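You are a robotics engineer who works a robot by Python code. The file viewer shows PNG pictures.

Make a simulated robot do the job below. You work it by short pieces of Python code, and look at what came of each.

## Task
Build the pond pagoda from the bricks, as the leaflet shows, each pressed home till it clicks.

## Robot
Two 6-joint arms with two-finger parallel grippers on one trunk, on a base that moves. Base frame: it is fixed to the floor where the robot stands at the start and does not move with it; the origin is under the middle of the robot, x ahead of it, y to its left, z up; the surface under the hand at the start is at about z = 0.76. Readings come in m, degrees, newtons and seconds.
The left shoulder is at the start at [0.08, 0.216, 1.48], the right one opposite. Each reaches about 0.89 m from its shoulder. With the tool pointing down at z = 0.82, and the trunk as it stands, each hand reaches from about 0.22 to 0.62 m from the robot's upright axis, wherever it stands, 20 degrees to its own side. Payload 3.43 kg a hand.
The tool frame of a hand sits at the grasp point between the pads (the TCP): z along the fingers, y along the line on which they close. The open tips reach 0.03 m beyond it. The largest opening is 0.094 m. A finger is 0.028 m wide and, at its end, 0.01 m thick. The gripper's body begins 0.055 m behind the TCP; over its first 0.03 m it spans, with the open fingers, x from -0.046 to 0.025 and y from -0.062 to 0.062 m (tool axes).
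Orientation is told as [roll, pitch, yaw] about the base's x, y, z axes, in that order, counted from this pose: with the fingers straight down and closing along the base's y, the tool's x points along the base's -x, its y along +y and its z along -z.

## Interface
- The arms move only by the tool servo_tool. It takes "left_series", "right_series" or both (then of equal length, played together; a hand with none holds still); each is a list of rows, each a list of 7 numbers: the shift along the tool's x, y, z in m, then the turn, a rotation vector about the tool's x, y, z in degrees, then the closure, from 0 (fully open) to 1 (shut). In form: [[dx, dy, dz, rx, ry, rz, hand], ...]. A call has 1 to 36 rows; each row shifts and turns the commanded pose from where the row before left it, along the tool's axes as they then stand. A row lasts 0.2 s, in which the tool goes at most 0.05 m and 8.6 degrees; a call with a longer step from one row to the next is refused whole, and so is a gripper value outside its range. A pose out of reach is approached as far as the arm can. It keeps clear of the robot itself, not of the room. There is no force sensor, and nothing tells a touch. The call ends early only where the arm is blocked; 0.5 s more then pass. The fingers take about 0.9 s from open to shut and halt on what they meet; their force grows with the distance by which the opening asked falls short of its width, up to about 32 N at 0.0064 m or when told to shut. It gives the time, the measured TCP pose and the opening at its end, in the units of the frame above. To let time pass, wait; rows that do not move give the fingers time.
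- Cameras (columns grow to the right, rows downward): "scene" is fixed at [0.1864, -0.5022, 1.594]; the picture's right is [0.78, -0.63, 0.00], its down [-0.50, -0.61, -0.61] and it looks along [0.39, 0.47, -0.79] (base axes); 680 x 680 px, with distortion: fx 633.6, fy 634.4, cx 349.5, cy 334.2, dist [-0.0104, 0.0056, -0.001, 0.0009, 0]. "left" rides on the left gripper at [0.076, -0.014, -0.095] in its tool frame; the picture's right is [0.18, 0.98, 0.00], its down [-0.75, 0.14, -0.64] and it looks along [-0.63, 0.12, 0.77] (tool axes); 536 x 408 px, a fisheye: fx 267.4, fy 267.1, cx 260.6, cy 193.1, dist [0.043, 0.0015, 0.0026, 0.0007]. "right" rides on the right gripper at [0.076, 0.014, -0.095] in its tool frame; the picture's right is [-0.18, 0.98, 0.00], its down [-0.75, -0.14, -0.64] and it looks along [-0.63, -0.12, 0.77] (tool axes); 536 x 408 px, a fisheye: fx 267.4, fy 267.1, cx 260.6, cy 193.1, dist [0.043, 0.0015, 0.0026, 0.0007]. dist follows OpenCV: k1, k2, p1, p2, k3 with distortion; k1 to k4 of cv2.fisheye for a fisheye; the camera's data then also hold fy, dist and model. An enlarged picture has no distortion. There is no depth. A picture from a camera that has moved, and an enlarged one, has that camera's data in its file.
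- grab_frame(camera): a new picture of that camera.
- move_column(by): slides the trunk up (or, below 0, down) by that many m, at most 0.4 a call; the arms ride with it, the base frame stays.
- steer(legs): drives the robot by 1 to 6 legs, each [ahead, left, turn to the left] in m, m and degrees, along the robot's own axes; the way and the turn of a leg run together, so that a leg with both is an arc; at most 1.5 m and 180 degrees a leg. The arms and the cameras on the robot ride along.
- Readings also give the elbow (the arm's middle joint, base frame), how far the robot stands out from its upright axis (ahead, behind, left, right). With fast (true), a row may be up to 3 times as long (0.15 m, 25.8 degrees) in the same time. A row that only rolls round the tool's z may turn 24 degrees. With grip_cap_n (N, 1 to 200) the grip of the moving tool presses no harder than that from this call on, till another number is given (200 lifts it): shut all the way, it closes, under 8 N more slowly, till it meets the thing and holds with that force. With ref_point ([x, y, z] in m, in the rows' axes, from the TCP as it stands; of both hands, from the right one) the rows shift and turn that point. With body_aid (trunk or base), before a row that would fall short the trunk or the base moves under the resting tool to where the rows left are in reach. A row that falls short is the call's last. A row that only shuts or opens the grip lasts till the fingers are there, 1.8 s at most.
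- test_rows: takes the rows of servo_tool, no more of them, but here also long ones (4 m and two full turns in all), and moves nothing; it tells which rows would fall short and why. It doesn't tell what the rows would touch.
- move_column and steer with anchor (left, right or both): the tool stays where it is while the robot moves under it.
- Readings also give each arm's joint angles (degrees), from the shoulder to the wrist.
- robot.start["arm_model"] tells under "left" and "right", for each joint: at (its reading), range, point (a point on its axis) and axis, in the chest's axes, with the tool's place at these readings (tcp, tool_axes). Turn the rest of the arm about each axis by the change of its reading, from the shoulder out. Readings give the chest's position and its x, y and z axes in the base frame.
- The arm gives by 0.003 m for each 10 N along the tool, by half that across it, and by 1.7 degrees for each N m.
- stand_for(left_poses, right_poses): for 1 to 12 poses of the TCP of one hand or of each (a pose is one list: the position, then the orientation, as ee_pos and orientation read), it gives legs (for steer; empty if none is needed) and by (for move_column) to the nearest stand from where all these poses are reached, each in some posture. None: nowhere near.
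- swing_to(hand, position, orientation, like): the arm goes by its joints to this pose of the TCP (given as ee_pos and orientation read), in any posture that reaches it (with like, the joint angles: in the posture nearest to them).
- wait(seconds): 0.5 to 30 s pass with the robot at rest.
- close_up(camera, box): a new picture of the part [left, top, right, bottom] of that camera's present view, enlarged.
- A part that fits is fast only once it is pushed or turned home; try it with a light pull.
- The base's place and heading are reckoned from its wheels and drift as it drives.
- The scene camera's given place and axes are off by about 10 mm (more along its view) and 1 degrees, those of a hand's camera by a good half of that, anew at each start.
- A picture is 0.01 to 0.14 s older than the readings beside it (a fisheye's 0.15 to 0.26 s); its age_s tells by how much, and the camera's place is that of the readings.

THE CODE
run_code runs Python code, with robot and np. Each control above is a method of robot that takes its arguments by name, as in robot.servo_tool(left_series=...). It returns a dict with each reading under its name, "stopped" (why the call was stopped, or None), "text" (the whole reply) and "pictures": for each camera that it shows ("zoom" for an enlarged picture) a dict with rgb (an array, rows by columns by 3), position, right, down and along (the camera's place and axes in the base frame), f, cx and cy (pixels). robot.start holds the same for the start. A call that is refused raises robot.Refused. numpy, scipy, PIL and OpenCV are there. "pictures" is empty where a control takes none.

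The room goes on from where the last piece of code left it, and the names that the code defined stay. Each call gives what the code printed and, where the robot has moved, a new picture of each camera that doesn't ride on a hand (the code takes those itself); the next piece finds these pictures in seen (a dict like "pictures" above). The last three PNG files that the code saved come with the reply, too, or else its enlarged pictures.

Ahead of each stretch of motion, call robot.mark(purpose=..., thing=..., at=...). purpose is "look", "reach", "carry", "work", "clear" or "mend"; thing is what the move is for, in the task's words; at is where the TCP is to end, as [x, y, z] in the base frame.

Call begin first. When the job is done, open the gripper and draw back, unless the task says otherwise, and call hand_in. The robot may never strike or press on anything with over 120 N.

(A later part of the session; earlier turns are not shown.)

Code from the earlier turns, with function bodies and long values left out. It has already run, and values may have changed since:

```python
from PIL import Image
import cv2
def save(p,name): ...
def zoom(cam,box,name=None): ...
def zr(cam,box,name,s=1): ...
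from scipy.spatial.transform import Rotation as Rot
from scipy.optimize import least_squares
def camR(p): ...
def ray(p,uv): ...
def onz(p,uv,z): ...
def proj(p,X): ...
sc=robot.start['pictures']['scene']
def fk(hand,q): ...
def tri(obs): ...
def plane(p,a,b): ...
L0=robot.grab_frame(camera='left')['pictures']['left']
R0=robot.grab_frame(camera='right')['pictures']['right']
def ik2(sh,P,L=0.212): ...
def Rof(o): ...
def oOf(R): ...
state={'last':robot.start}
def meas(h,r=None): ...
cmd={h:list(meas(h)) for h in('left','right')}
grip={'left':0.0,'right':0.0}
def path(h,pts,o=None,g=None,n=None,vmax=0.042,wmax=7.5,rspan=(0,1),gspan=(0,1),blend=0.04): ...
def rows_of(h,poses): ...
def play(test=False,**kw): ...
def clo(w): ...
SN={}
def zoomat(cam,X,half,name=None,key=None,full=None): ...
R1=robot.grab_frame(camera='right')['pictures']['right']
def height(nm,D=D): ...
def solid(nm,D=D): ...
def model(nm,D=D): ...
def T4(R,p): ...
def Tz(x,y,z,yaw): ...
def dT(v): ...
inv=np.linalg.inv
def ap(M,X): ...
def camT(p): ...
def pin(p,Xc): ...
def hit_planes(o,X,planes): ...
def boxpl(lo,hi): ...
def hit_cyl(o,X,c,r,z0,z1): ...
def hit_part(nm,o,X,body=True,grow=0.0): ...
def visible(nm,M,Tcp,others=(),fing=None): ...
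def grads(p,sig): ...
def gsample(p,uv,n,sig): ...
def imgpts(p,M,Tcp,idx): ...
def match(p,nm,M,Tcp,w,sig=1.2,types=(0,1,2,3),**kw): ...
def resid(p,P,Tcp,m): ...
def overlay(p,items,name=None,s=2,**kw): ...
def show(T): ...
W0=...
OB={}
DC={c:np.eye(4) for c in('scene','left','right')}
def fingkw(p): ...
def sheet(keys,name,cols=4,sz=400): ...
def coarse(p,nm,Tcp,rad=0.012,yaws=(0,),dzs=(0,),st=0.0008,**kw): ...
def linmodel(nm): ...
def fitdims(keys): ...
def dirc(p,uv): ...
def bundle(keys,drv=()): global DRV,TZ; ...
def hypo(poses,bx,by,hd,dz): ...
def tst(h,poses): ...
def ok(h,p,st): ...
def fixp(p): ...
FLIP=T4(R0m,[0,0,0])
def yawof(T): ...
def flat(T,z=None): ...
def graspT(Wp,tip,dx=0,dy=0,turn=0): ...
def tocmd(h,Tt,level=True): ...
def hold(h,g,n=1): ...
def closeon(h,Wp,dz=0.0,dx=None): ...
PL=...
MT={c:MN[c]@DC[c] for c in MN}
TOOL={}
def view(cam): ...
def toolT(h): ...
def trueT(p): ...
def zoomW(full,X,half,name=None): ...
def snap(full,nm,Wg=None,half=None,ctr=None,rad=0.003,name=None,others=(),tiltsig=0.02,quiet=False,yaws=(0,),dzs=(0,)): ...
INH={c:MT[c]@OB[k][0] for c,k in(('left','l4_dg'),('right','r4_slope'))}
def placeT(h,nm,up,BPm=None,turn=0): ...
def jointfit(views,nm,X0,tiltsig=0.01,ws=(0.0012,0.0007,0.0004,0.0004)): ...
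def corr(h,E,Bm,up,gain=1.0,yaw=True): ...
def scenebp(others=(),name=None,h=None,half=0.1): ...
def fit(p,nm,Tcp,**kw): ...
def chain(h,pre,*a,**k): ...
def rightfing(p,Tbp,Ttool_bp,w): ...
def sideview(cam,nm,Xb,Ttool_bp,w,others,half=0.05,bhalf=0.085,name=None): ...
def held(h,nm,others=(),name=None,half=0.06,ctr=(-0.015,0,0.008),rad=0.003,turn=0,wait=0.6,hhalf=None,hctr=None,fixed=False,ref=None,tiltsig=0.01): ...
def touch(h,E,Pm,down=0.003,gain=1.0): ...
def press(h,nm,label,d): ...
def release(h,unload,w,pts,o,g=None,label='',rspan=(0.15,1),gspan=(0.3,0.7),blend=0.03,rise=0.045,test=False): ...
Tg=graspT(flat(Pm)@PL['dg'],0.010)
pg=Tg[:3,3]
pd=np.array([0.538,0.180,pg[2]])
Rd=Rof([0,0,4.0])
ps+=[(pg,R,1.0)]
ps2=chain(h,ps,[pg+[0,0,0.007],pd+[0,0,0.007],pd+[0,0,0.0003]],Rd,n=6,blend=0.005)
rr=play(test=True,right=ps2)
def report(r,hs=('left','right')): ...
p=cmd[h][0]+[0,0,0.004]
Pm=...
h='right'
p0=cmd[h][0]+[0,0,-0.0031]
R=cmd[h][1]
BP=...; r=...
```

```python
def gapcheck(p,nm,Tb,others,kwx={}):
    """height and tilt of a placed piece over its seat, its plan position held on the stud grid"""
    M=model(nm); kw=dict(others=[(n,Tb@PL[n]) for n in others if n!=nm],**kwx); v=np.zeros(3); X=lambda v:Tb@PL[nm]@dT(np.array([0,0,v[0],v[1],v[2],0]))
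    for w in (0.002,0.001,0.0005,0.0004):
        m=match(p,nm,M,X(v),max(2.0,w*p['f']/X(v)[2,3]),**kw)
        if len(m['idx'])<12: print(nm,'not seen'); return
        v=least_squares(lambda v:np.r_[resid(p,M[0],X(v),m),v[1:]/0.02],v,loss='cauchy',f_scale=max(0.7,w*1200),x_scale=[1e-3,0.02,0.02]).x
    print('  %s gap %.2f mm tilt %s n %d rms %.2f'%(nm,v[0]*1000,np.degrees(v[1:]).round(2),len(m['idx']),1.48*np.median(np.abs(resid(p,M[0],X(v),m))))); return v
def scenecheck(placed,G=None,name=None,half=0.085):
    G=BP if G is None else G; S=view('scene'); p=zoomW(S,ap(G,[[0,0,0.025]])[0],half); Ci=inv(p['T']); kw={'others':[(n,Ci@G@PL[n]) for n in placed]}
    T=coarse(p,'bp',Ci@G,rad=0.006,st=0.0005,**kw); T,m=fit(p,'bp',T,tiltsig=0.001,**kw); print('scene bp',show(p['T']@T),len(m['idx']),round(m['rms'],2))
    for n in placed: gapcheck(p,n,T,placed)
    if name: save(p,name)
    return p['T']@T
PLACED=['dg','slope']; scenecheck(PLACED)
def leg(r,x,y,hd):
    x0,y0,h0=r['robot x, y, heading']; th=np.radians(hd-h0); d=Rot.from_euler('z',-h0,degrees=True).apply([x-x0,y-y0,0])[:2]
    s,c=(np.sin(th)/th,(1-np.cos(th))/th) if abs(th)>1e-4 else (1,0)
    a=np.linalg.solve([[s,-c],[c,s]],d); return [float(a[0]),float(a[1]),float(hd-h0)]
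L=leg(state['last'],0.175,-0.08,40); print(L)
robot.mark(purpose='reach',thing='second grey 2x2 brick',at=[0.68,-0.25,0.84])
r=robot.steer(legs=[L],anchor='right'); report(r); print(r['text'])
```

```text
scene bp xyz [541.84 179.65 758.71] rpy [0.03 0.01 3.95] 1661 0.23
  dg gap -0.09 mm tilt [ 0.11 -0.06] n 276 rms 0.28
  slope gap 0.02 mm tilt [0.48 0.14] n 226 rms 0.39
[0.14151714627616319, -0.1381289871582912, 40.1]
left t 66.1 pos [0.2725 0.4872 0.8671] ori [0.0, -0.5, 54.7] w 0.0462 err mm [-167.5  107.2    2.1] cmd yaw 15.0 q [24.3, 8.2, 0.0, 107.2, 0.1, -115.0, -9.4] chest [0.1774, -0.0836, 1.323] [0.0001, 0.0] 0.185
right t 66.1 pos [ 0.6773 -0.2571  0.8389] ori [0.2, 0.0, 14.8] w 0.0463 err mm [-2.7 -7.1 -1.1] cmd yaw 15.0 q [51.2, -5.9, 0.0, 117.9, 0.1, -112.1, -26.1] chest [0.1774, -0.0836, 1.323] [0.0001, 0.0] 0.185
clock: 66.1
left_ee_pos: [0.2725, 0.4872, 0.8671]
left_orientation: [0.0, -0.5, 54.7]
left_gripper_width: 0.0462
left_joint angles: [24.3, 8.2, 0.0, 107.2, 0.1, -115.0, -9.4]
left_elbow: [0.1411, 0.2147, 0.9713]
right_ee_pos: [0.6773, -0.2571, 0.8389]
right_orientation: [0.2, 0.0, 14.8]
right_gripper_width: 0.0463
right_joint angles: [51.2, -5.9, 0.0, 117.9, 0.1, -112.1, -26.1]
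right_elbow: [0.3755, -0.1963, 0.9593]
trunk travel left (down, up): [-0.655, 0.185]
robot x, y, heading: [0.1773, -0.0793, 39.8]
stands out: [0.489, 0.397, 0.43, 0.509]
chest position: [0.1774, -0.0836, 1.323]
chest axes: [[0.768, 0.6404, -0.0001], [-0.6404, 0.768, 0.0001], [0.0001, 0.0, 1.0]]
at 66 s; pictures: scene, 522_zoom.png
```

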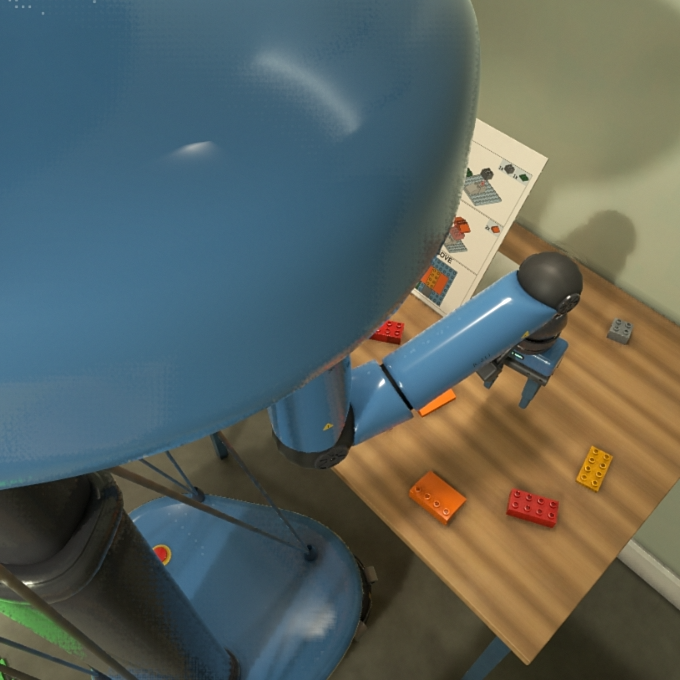

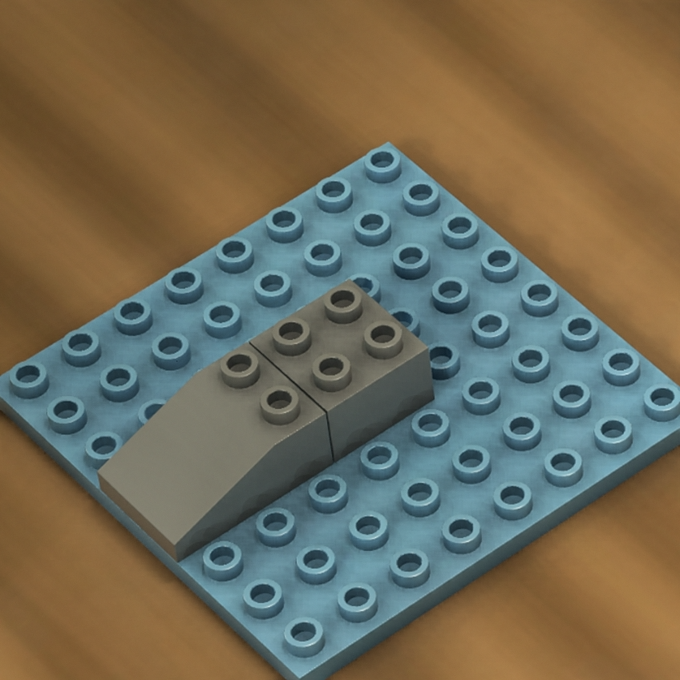

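```python
r=robot.wait(seconds=0.5); report(r)
for h in('left','right'): cmd[h]=list(meas(h))
V=view('right'); save(V,'right.png'); print(V['read'],oOf(TOOL['right'][:3,:3]))
WN={}
for n in('brown','green','gray'):
    WN[n]=snap(V,n,W0[n],rad=0.012,half={'brown':0.055,'green':0.045,'gray':0.05}[n],name=n+'.png' if n!='brown' else None,dzs=(-0.003,0,0.003),tiltsig=0.05)
```

```text
left t 66.6 pos [0.2726 0.4873 0.867 ] ori [0.0, -0.5, 54.7] w 0.0462 err mm [-167.4  107.3    2. ] cmd yaw 15.0 q [24.3, 8.2, 0.0, 107.2, 0.1, -115.0, -9.4] chest [0.1774, -0.0834, 1.323] [0.0002, 0.0001] 0.185
right t 66.6 pos [ 0.6774 -0.2571  0.8389] ori [0.2, 0.0, 14.8] w 0.0463 err mm [-2.6 -7.1 -1.1] cmd yaw 15.0 q [51.1, -5.9, 0.0, 117.9, 0.1, -112.1, -26.1] chest [0.1774, -0.0834, 1.323] [0.0002, 0.0001] 0.185
[ 0.6793 -0.257   0.8377] [ 0.1426  0.0428 14.8596]
r60_brown xyz [ 783.3  -226.91  759.82] rpy [ 0.21  0.05 88.49] | vs expected xyz [-3.33  0.4   1.28] rpy [ 0.21  0.05 -0.24] n 443 rms 0.33
code16:10: RuntimeWarning: Mean of empty slice.
  S=(np.minimum(gsample(p,U,nn,sig),9/sig)-0.7*np.minimum(gsample(p,U,nn[...,::-1]*[1,-1],sig),9/sig)).mean(1); j=S.argmax()
numpy/_core/_methods.py:136: RuntimeWarning: invalid value encountered in divide
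  ret = um.true_divide(
numpy/_core/fromnumeric.py:3860: RuntimeWarning: Mean of empty slice.
  return _methods._mean(a, axis=axis, dtype=dtype,
numpy/_core/_methods.py:144: RuntimeWarning: invalid value encountered in scalar divide
  ret = ret.dtype.type(ret / rcount)
r61_green xyz [ 578.9  -267.3   922.26] rpy [ -0.   -0.  159.9] | vs expected xyz [-229.3  -171.    163.72] rpy [  -0.     -0.   -179.62] n 0 rms nan
r62_gray xyz [ 934.   -292.76  755.54] rpy [ 0.    0.   22.15] | vs expected xyz [ -6.6  -14.45  -3.  ] rpy [0. 0. 0.] n 0 rms nan
at 67 s; pictures: scene, right.png, green.png, gray.png
```

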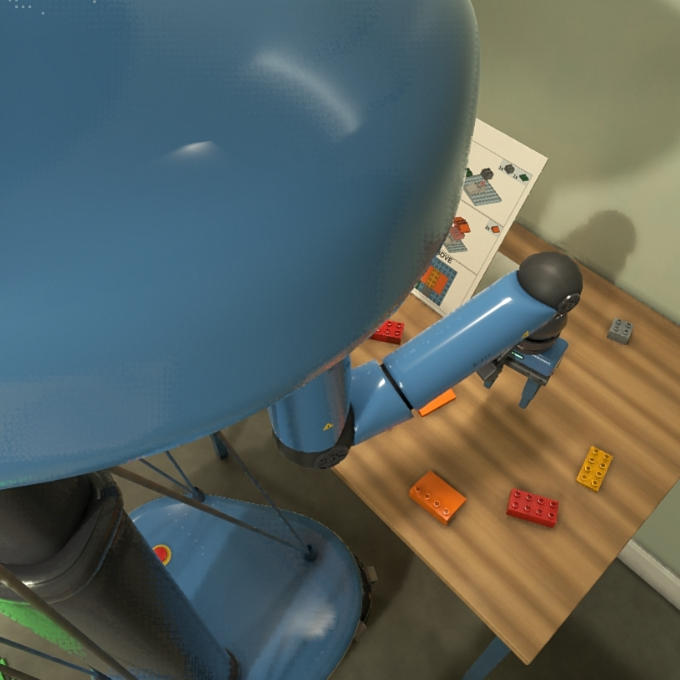

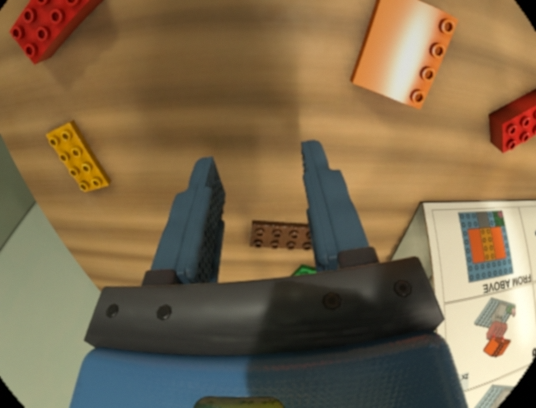

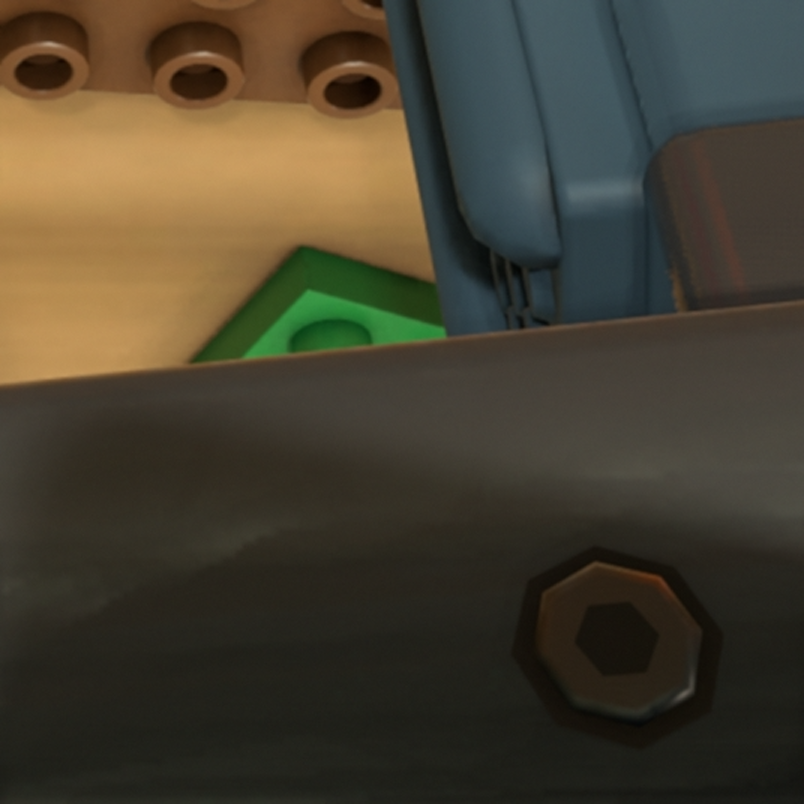

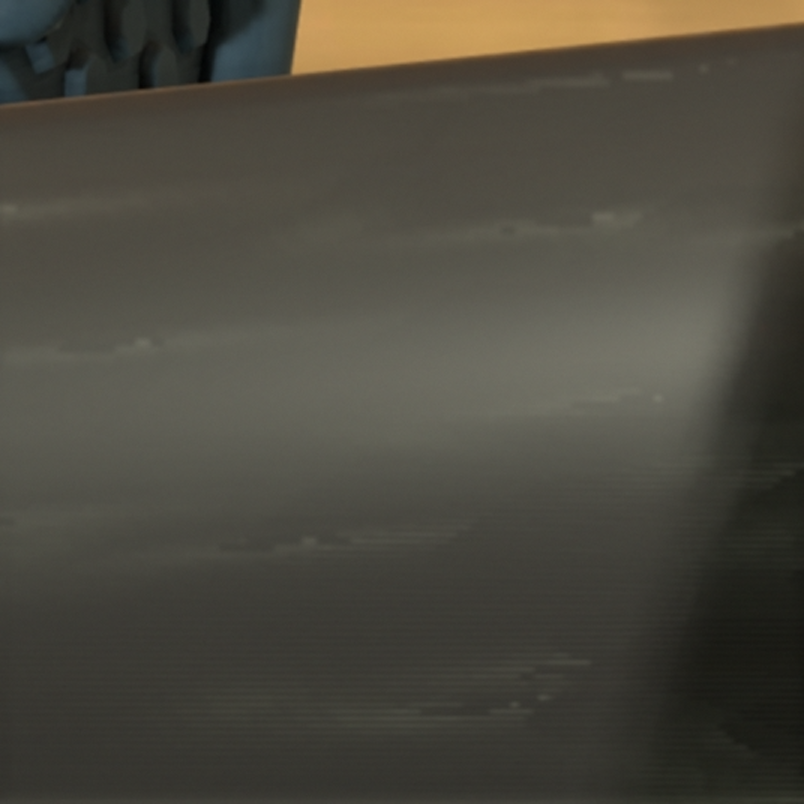

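```python
OFF=Tz(-0.0005,-0.0033,0.0,0)
def P6(x,y,z,yw): return [x,y,z,0,0,yw]
for nm,p in {'gray':P6(0.934,-0.280,0.796,22),'grayH':P6(0.93,-0.28,0.835,22),'green':P6(0.853,-0.19,0.795,-20),'green70':P6(0.853,-0.19,0.795,70),'brown':P6(0.783,-0.227,0.789,0),'via':P6(0.66,-0.16,0.845,20),'via2':P6(0.6,0.0,0.85,10),'corner':P6(0.49,0.22,0.785,94),'cornerH':P6(0.49,0.22,0.83,94),'bp':P6(0.542,0.177,0.865,4)}.items():
    print(nm,tst('right',[p])[:330])
```

```text
gray every row is in reach
grayH every row is in reach
green every row is in reach
green70 every row is in reach
brown every row is in reach
via every row is in reach
via2 every row is in reach
corner every row is in reach
cornerH every row is in reach
bp every row is in reach
at 67 s; pictures: scene
```

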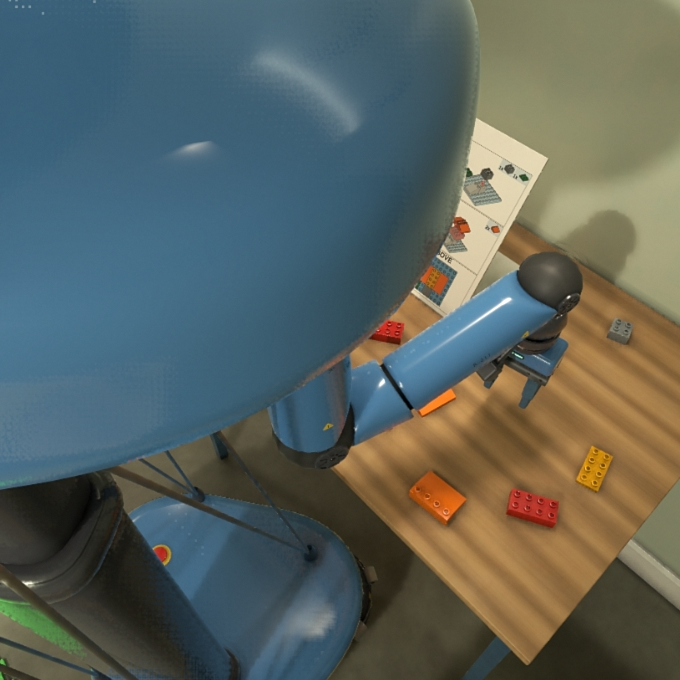

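```python
h='right'
def hover(nm,label,tip,turn=0,dx=0,w=0.05,up=0.028,via=[],rspan=(0,0.9),blend=0.04,name='a.png',rad=0.008,W=None):
    W=OFF@W0[nm] if W is None else W; Tg=graspT(W,tip,dx=dx,turn=turn); p=Tg[:3,3]+[0,0,up]
    ps=path(h,via+[p],Tg[:3,:3],clo(w),rspan=rspan,blend=blend)
    t=robot.test_rows(right_series=rows_of(h,ps))['text']
    if 'every row' not in t: print(t); return None
    robot.mark(purpose='reach',thing=label,at=[float(x) for x in Tg[:3,3]])
    r=play(right=ps)
    if r['stopped']: return None
    r=robot.wait(seconds=0.5); state['last']=r; V=view(h); state['V']=V; print('read-cmd',((V['read']-cmd[h][0])*1000).round(1),oOf(TOOL[h][:3,:3]).round(2))
    return snap(V,nm,W,rad=rad,name=name,dzs=(-0.002,0,0.002),tiltsig=0.004)
Wg=hover('gray','second grey 2x2 brick',0.008,up=0.03)
```

```text
right t 69.2 pos [ 0.9347 -0.2807  0.8261] ori [-0.3, 0.2, 22.3] w 0.0505 err mm [ 0.5 -0.5 -0.4] cmd yaw 22.15 q [48.4, 36.6, 0.0, 56.2, -0.2, -92.8, -30.7] chest [0.1774, -0.0835, 1.323] [0.0002, 0.0001] 0.185
read-cmd [ 0.2 -0.   0.2] [-0.3   0.18 22.2 ]
r63_gray xyz [ 935.15 -278.67  758.33] rpy [-0.03 -0.05 22.  ] | vs expected xyz [ 1.48  1.03 -0.21] rpy [-0.03 -0.05 -0.15] n 288 rms 0.39
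at 70 s; pictures: scene, a.png
```

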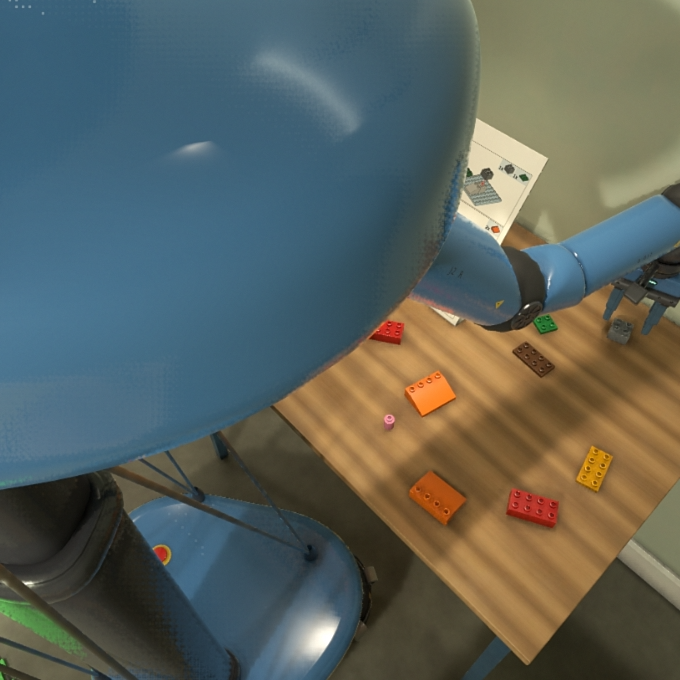

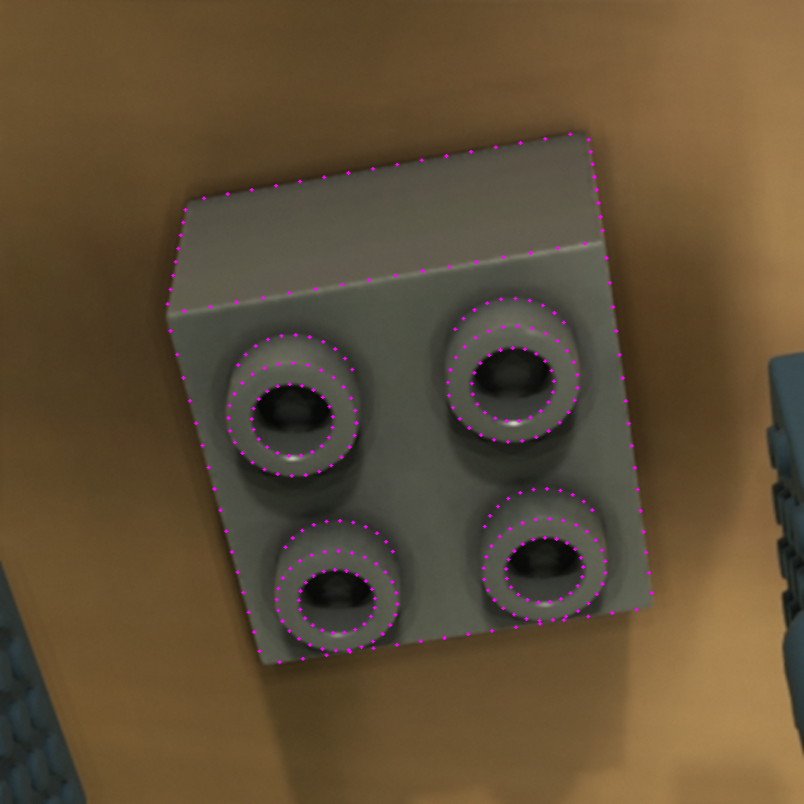

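```python
def grasp(nm,label,W,tip,turn=0,dx=0,width=None):
    Tg=graspT(W,tip,dx=dx,turn=turn); p=Tg[:3,3]; R=Rof([0,0,oOf(cmd[h][1])[2]+((oOf(Tg[:3,:3])[2]-oOf(TOOL[h][:3,:3])[2]+180)%360-180)])
    p0=cmd[h][0]; ps=path(h,[[p[0],p[1],0.45*p[2]+0.55*p0[2]],p],R,n=3,rspan=(0,0.5),blend=0.008); ps+=[(p,R,grip[h]),(p,R,1.0)]
    robot.mark(purpose='reach',thing=label,at=[float(x) for x in p]); r=play(right=ps)
    INH[h]=inv(Tg)@flat(W); print('width',r[h+'_gripper_width']); return (not r['stopped']) and abs(r[h+'_gripper_width']-width)<0.003
def carry(nm,label,up,via,turn=0,zc=0.845,off=(0,0),rspan=(0.1,0.85),test=False):
    Tt=placeT(h,nm,up,turn=turn); pR=Tt[:3,3]+BP[:3,:3]@[*off,0]; p0=cmd[h][0]
    pts=[[p0[0],p0[1],zc if not via else via[0][2]]]+via+[[pR[0],pR[1],max(zc,pR[2]+0.012)],pR]
    ps=path(h,pts,Tt[:3,:3],rspan=rspan,blend=0.04)
    t=robot.test_rows(right_series=rows_of(h,ps))['text']
    if 'every row' not in t or test: print(len(ps),t); return False
    robot.mark(purpose='carry',thing=label,at=[float(x) for x in pR]); r=play(right=ps); return not r['stopped']
BP=Tz(0.0,-0.0025,0,0)@BP
if grasp('gray','second grey 2x2 brick',Wg,0.008,width=0.0305):
    if carry('gray','second grey 2x2 brick',0.011,[[0.66,-0.17,0.845]],zc=0.85):
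        HK=dict(others=PLACED,name='h',ctr=(-0.015,0,0.008),half=0.07)
        Bm,Pm,E=held(h,'gray',rad=0.006,wait=0.8,**HK)
```

```text
right t 71.9 pos [ 0.9367 -0.2793  0.7969] ori [-0.3, 0.2, 22.3] w 0.0305 err mm [ 1.6 -0.6  0.6] cmd yaw 21.95 q [48.2, 37.8, 0.0, 48.4, -0.3, -86.3, -30.5] chest [0.1775, -0.0836, 1.323] [0.0003, 0.0] 0.185
width 0.0305
right t 76.5 pos [0.5438 0.1761 0.8314] ori [0.0, -0.1, 4.1] w 0.0303 err mm [ 2.  -1.  -1.9] cmd yaw 3.95 q [-26.3, 9.2, 0.0, 99.3, -0.1, -108.5, 62.0] chest [0.1774, -0.0836, 1.323] [0.0002, 0.0] 0.185
t 77.3 w 0.0303 read-cmd [ 0.6 -1.3 -3.6] [ 0.04 -0.18  4.08]
in hand xyz [ -0.53   0.09 -37.24] rpy [ 0.3  -0.01 -0.7 ] n 243 rms 0.62
r65_bp xyz [543.21 178.95 760.33] rpy [ 0.01 -0.07  3.79] | vs expected xyz [ 1.95  0.37 -1.94] rpy [ 0.01 -0.07 -0.16] n 1016 rms 0.28
gray vs seat xyz [-1.85 -1.61 10.14] rpy [ 0.33 -0.13 -0.4 ]
at 77 s; pictures: scene, h1.png, h2.png
```

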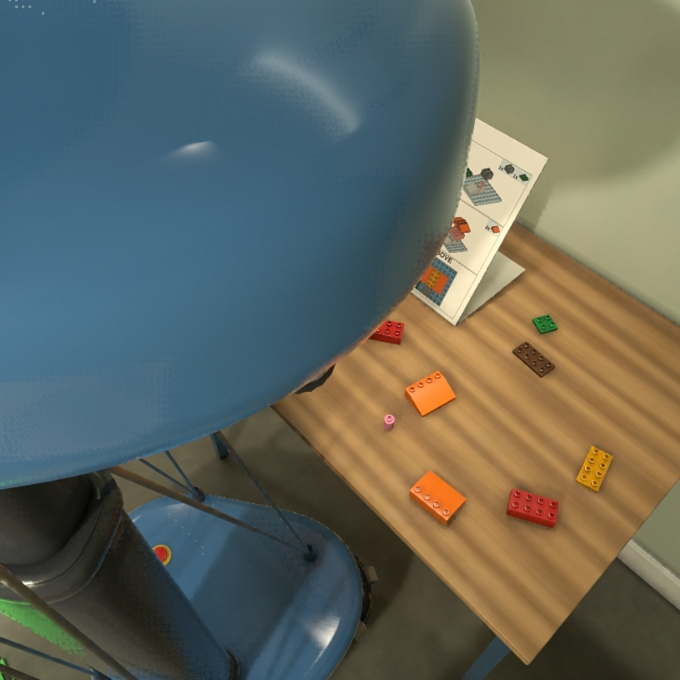

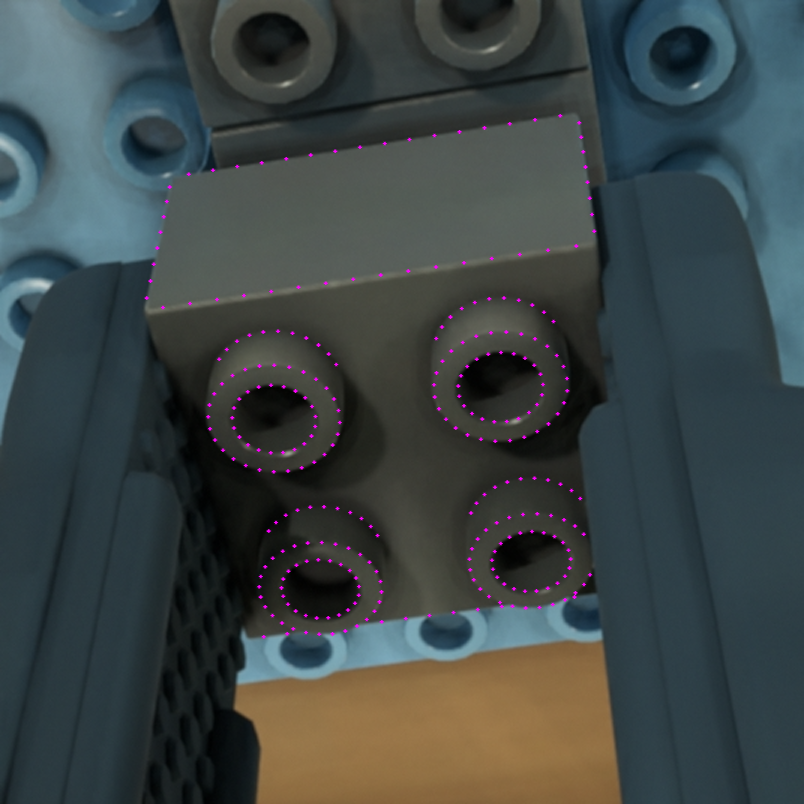

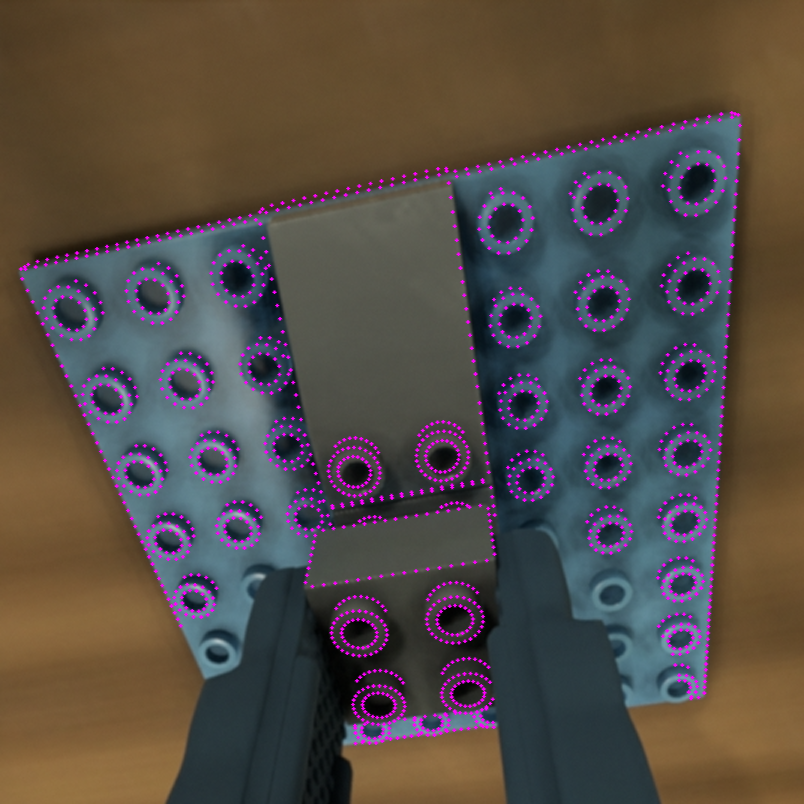

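```python
def refit(key,nm,name=None,its=3,tiltsig=0.01):
    p=SN[key]; T=OB[key][0]
    for i in range(its):
        T,m=fit(p,nm,T,tiltsig=tiltsig,ws=(0.0008,0.0005,0.0004),verbose=(i==its-1),**p['kw']); print(show(FLIP@MT[p['cam']]@T),len(m['idx']),round(m['rms'],2))
    if name:
        q=dict(p); q['rgb']=(255*(p['rgb']/255.)**0.55).astype(np.uint8); im=overlay(q,[(nm,T)],None,s=2,fing=p['kw'].get('fing'))
        for u in m['uv']: cv2.circle(im,(int(round(((u[0]+.5)*2-.5)*4)),int(round(((u[1]+.5)*2-.5)*4))),5,(0,255,255),-1,cv2.LINE_AA,2)
        Image.fromarray(im).save(name)
    return T
T=refit(state['kheld'],'gray','a.png')
```

```text
xyz [ -0.52   0.11 -37.24] rpy [ 0.35 -0.03 -0.67] 243 0.61
xyz [ -0.52   0.11 -37.24] rpy [ 0.36 -0.03 -0.66] 243 0.61
{'gap': -0.04, 'ro': 0.0, 'ri': -0.01, 'hs': 0.0, 'H': 0.02, 'Hp': 0.0, 'lip': 0.0, 'Hb': 0.0}
xyz [ -0.52   0.11 -37.24] rpy [ 0.36 -0.03 -0.66] 243 0.61
at 77 s; pictures: a.png
```

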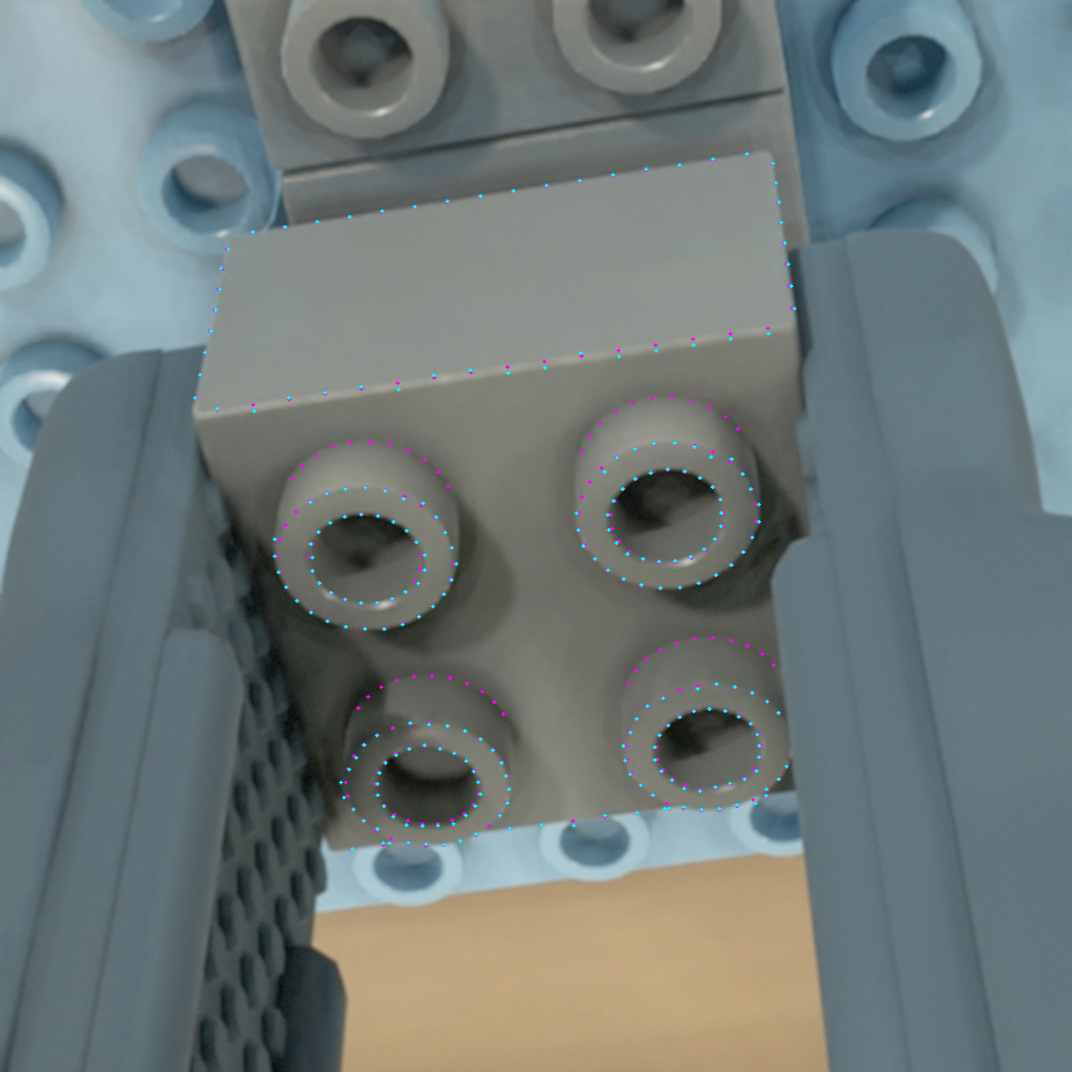

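```python
def lower(nm,label,Bm,E,up=0.0057,bias=(0,0)):
    p,R=corr(h,Tz(-bias[0],-bias[1],0,0)@E,Bm,up); robot.mark(purpose='carry',thing=label,at=[float(x) for x in p]); p0=cmd[h][0]
    r=play(right=[(np.array([p[0],p[1],(p[2]+p0[2])/2]),R,1.0),(p,R,1.0)]); return not r['stopped']
INH[h]=MT[h]@T; BP=flat(Tz(*(state['V']['read']-cmd[h][0]),0)@Pm,0.7587); HK['fixed']=True
Bm=TOOL[h]@INH[h]; E=inv(Pm@PL['gray'])@Bm
if lower('gray','second grey 2x2 brick',Bm,E):
    Bm,Pm,E=held(h,'gray',**HK)
```

```text
right t 78.2 pos [0.5445 0.1779 0.8284] ori [0.0, -0.1, 4.5] w 0.0303 err mm [ 0.9 -0.9 -0.5] cmd yaw 4.32 q [-26.2, 9.5, 0.0, 98.2, -0.1, -107.7, 61.4] chest [0.1773, -0.0834, 1.323] [0.0001, 0.0001] 0.185
t 78.8 w 0.0303 read-cmd [-0.1 -1.1 -1.4] [-0.03 -0.15  4.49]
in hand xyz [ -0.54   0.07 -37.25] rpy [ 0.29 -0.05 -0.65] n 243 rms 0.54
r67_bp xyz [543.04 178.07 759.61] rpy [-0.04 -0.05  3.69] | vs expected xyz [-0.82 -0.6  -0.45] rpy [-0.04 -0.05 -0.1 ] n 1067 rms 0.32
gray vs seat xyz [0.19 0.8  6.41] rpy [ 0.37 -0.13  0.14]
at 79 s; pictures: scene, h1.png, h2.png
```

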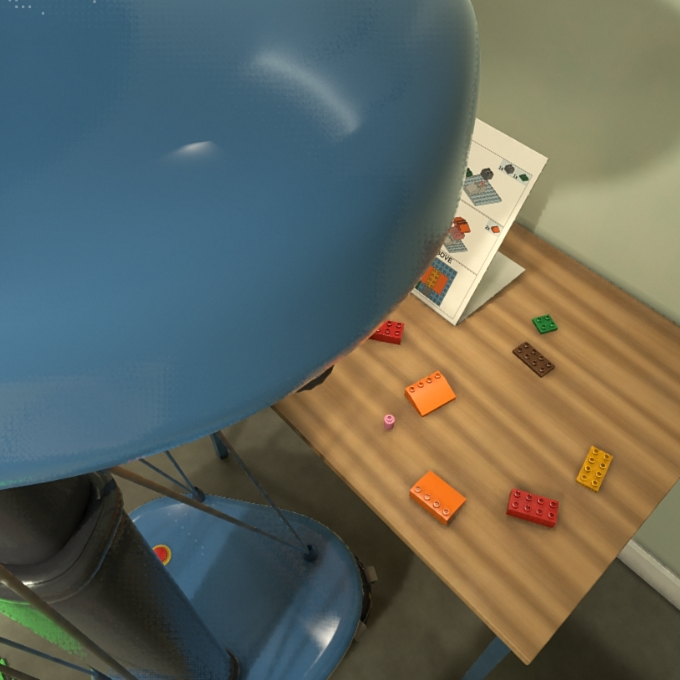

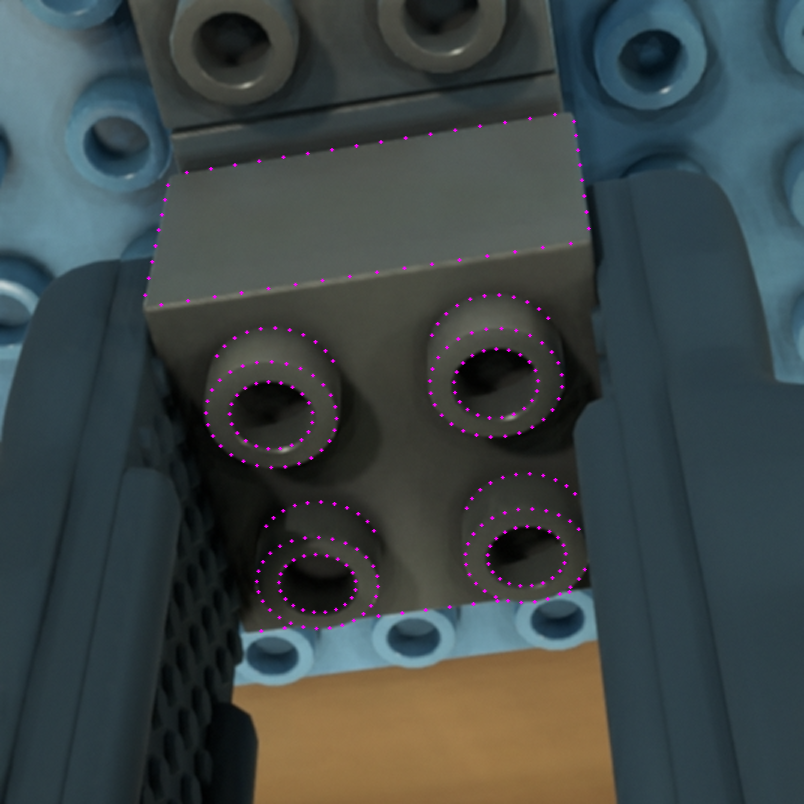

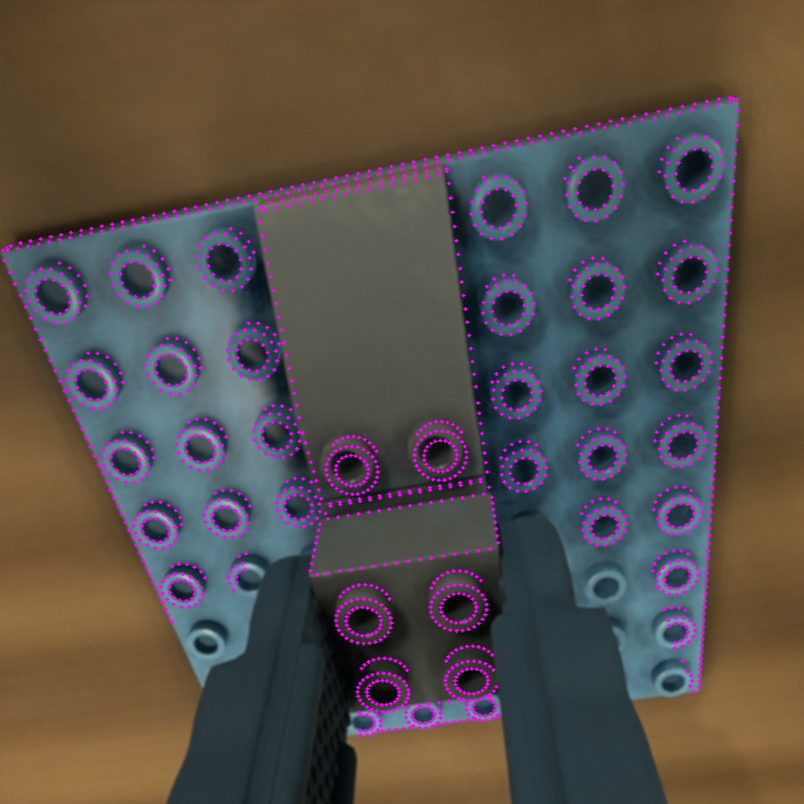

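```python
def settle_on(nm,label,E,Pm,to=0.0028,gain=0.85):
    ps=touch(h,E,Pm,down=E[2,3]-to,gain=gain); robot.mark(purpose='work',thing=label,at=[float(x) for x in ps[-1][0]]); r=play(right=ps); return not r['stopped']
if settle_on('gray','second grey 2x2 brick',E,Pm):
    Bm,Pm,E=held(h,'gray',**HK)
```

```text
right t 79.6 pos [0.5451 0.177  0.8253] ori [0.0, -0.1, 4.5] w 0.0303 err mm [ 1.6 -1.2  0. ] cmd yaw 4.32 q [-26.0, 9.4, 0.0, 97.9, -0.1, -107.2, 61.3] chest [0.1772, -0.0834, 1.3231] [0.0, 0.0002] 0.185
t 80.2 w 0.0303 read-cmd [ 1.  -0.7 -1.6] [ 0.05 -0.12  4.49]
in hand xyz [ -0.48   0.1  -37.26] rpy [ 0.36 -0.17 -0.55] n 242 rms 0.49
r69_bp xyz [542.83 178.12 759.05] rpy [ 0.03 -0.    3.77] | vs expected xyz [ 0.05 -0.2  -1.26] rpy [ 0.03 -0.   -0.02] n 1046 rms 0.28
gray vs seat xyz [0.18 0.14 3.37] rpy [ 0.38 -0.15  0.05]
at 80 s; pictures: scene, h1.png, h2.png
```

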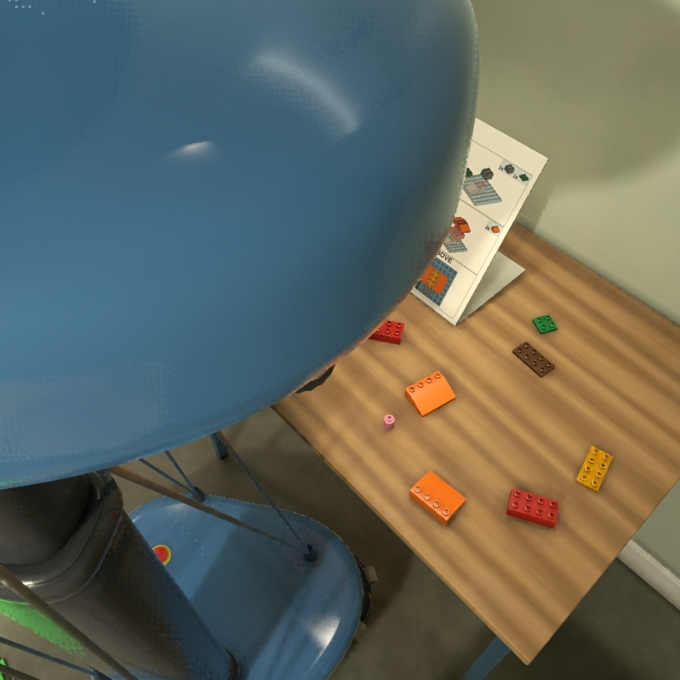

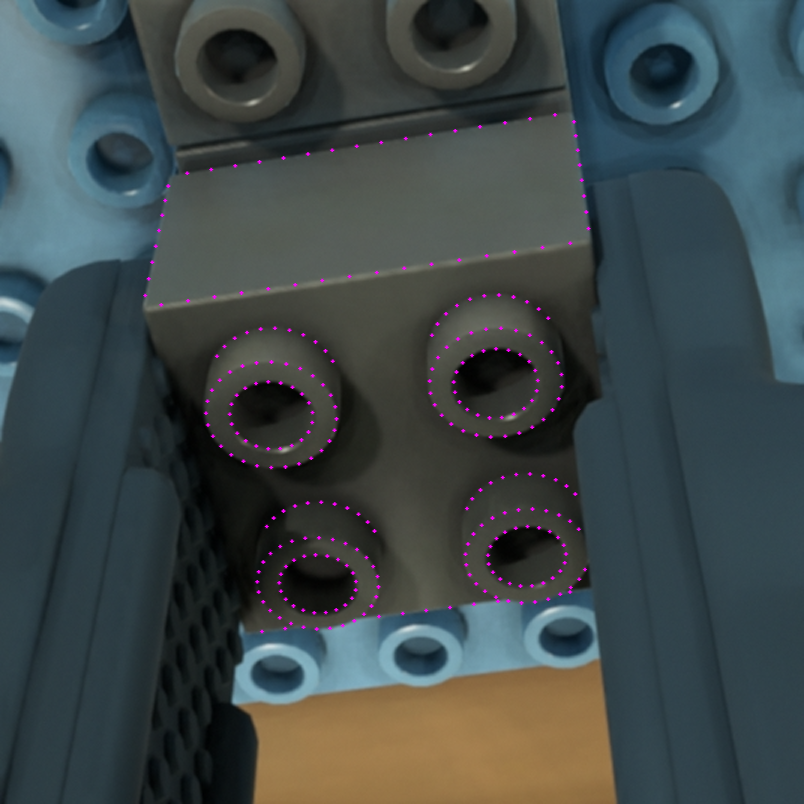

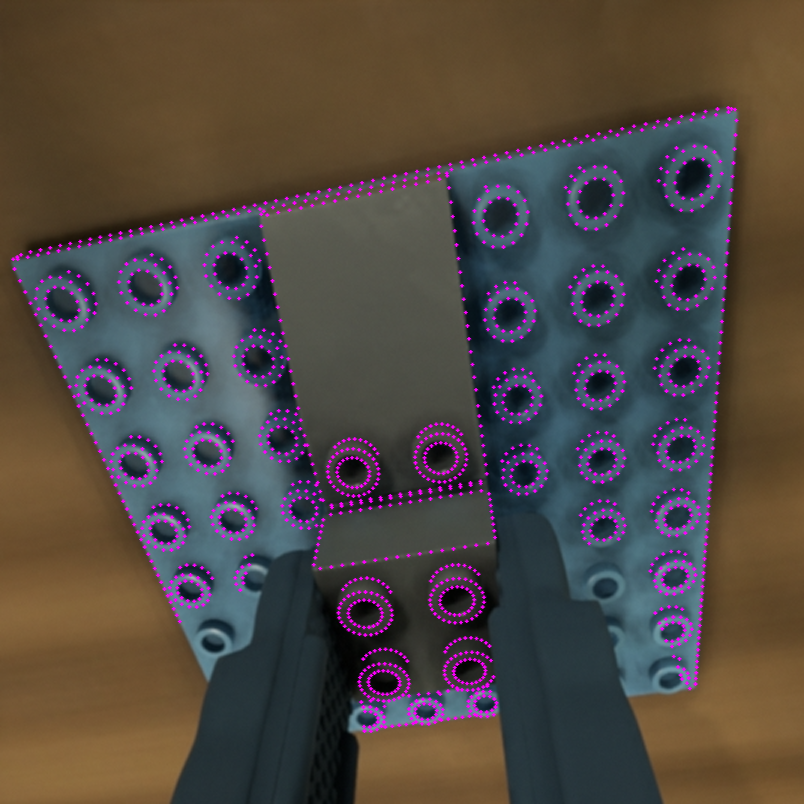

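```python
def home(label,gap=0.0028,over=0.005,back=None):
    """press to 'over' below the seat, dwell, and come back to the seat's height"""
    p0,R=cmd[h]; d=gap+over; back=over if back is None else back
    zs=[-d*0.3,-d*0.65,-d*0.9,-d,-d,-d+back*0.5,-d+back]
    robot.mark(purpose='work',thing=label,at=[float(x) for x in p0+[0,0,-gap]]); r=play(right=[(p0+[0,0,z],R,grip[h]) for z in zs]); return not r['stopped']
if home('second grey 2x2 brick'):
    Bm,Pm,E=held(h,'gray',**HK); print(state['last']['chest axes'])
```

```text
right t 82.2 pos [0.5451 0.1774 0.8218] ori [0.0, -0.1, 4.5] w 0.0303 err mm [ 1.6 -0.8 -0.7] cmd yaw 4.32 q [-26.0, 9.3, 0.0, 97.5, -0.1, -106.7, 61.3] chest [0.1773, -0.0833, 1.323] [0.0001, 0.0002] 0.185
t 82.8 w 0.0303 read-cmd [ 2.3 -0.9 -1.6] [-0.01 -0.05  4.51]
in hand xyz [ -0.66   0.1  -37.17] rpy [ 0.33  0.07 -0.56] n 241 rms 0.62
r71_bp xyz [542.77 178.04 759.65] rpy [-0.02  0.09  3.84] | vs expected xyz [ 1.27 -0.56 -0.63] rpy [-0.02  0.09  0.05] n 1017 rms 0.29
gray vs seat xyz [ 0.16  0.16 -0.04] rpy [ 0.36 -0.17  0.  ]
[[0.7681, 0.6403, -0.0002], [-0.6403, 0.7681, -0.0001], [0.0001, 0.0002, 1.0]]
at 83 s; pictures: scene, h1.png, h2.png
```

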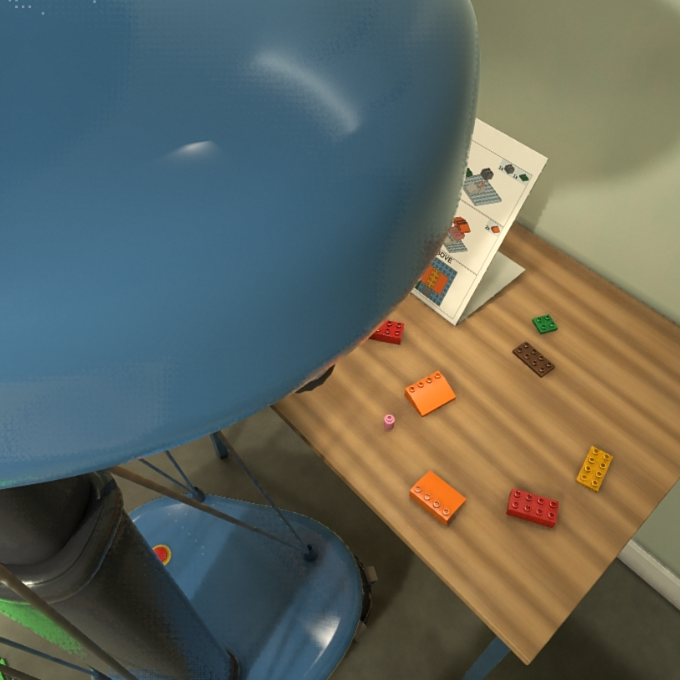

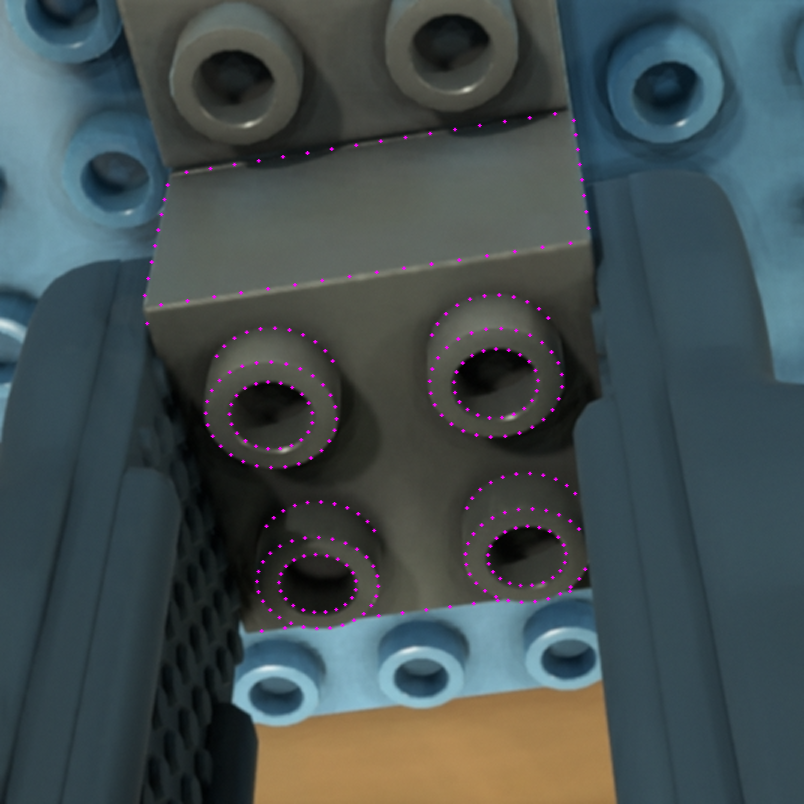

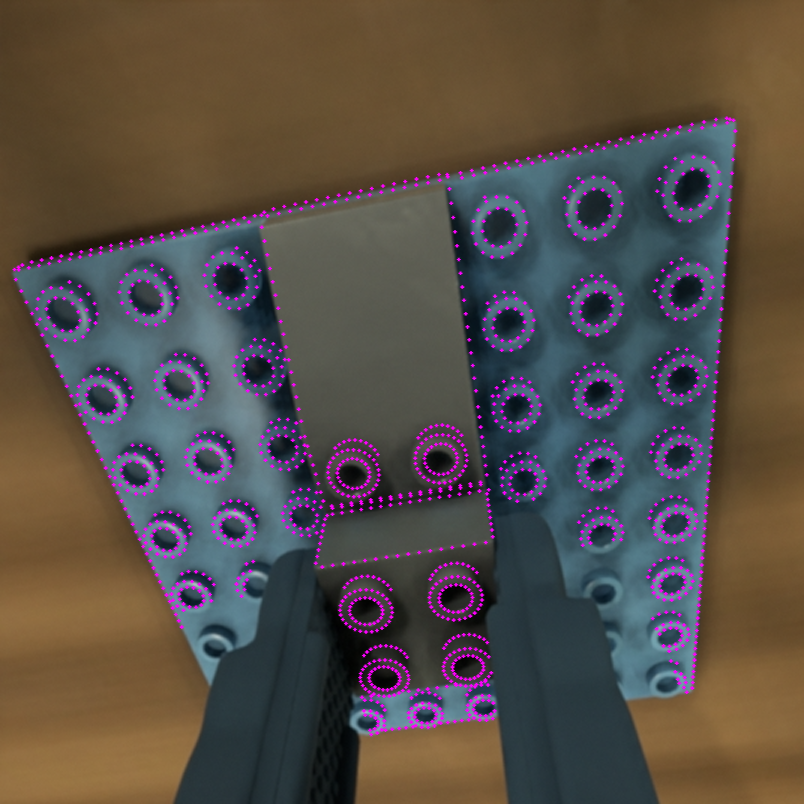

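```python
def fixfull(p,cam):
    T=p['T'] if 'T' in p else camT(p)@DC[cam]; q=dict(p); q['position']=T[:3,3]; q['right'],q['down'],q['along']=T[:3,:3].T; return q
scf=fixfull(sc,'scene'); R1f=fixfull(R1,'right'); L0f=fixfull(L0,'left'); R0f=fixfull(R0,'right')
a=onz(scf,[[455,324],[296,204],[524,270]],0.7586); print(a, onz(R1f,[[447,33]],0.7586))
u=(a[1]-a[0])/np.linalg.norm(a[1]-a[0]); o=scf['position']; d=ray(scf,[547,159])[0]
t=((a[0]-o)@u)/(d@u); top=o+t*d; print('top right',top)
d=ray(scf,[350,48])[0]; t=((a[1]-o)@u)/(d@u); print('top left',o+t*d)
```

```text
[[ 0.7373 -0.0919  0.7586]
 [ 0.7029  0.3202  0.7586]
 [ 0.9224 -0.0798  0.7586]] [[ 0.736  -0.0936  0.7586]]
top right [ 0.8881 -0.0793  1.0162]
top left [0.847  0.3322 1.0242]
at 83 s; pictures: none, as the robot has not moved
```

```python
def letgo(label,w):
    robot.mark(purpose='clear',thing=label,at=[float(x) for x in cmd[h][0]]); r=play(right=hold(h,clo(w))); return not r['stopped']
PLACED=['dg','slope','gray']; BP=flat(Tz(0.0012,-0.001,0,0)@Pm,0.7587); OFF=Tz(0.0003,-0.002,0,0)
if letgo('second grey 2x2 brick',0.044):
    p0=cmd[h][0]
    Wg=hover('green','green 2x2 plate',0.007,w=0.04,up=0.02,via=[p0+[0,0,0.036],[0.66,-0.17,0.845],[0.82,-0.195,0.84]],rspan=(0.15,0.85),blend=0.04)
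```

```text
right t 83.8 pos [0.5456 0.1787 0.8233] ori [0.0, -0.1, 4.5] w 0.0435 err mm [2.1 0.5 0.8] cmd yaw 4.32 q [-26.0, 9.4, 0.0, 97.4, -0.1, -106.8, 61.3] chest [0.1773, -0.0833, 1.323] [0.0001, 0.0002] 0.185
right t 87.8 pos [ 0.8544 -0.1913  0.8181] ori [-0.2, -0.1, -20.3] w 0.0407 err mm [ 0.6 -2.   2.6] cmd yaw -20.47 q [38.9, 20.1, 0.0, 81.6, -0.3, -101.5, 21.1] chest [0.1773, -0.0834, 1.323] [0.0001, 0.0001] 0.185
read-cmd [ 0.5 -0.9  0.9] [ -0.23  -0.38 -20.33]
r72_green xyz [ 853.74 -189.45  756.69] rpy [  0.07  -0.03 -20.71] | vs expected xyz [-0.03 -0.17 -1.86] rpy [ 0.07 -0.03 -0.23] n 277 rms 0.46
at 88 s; pictures: scene, a.png
```

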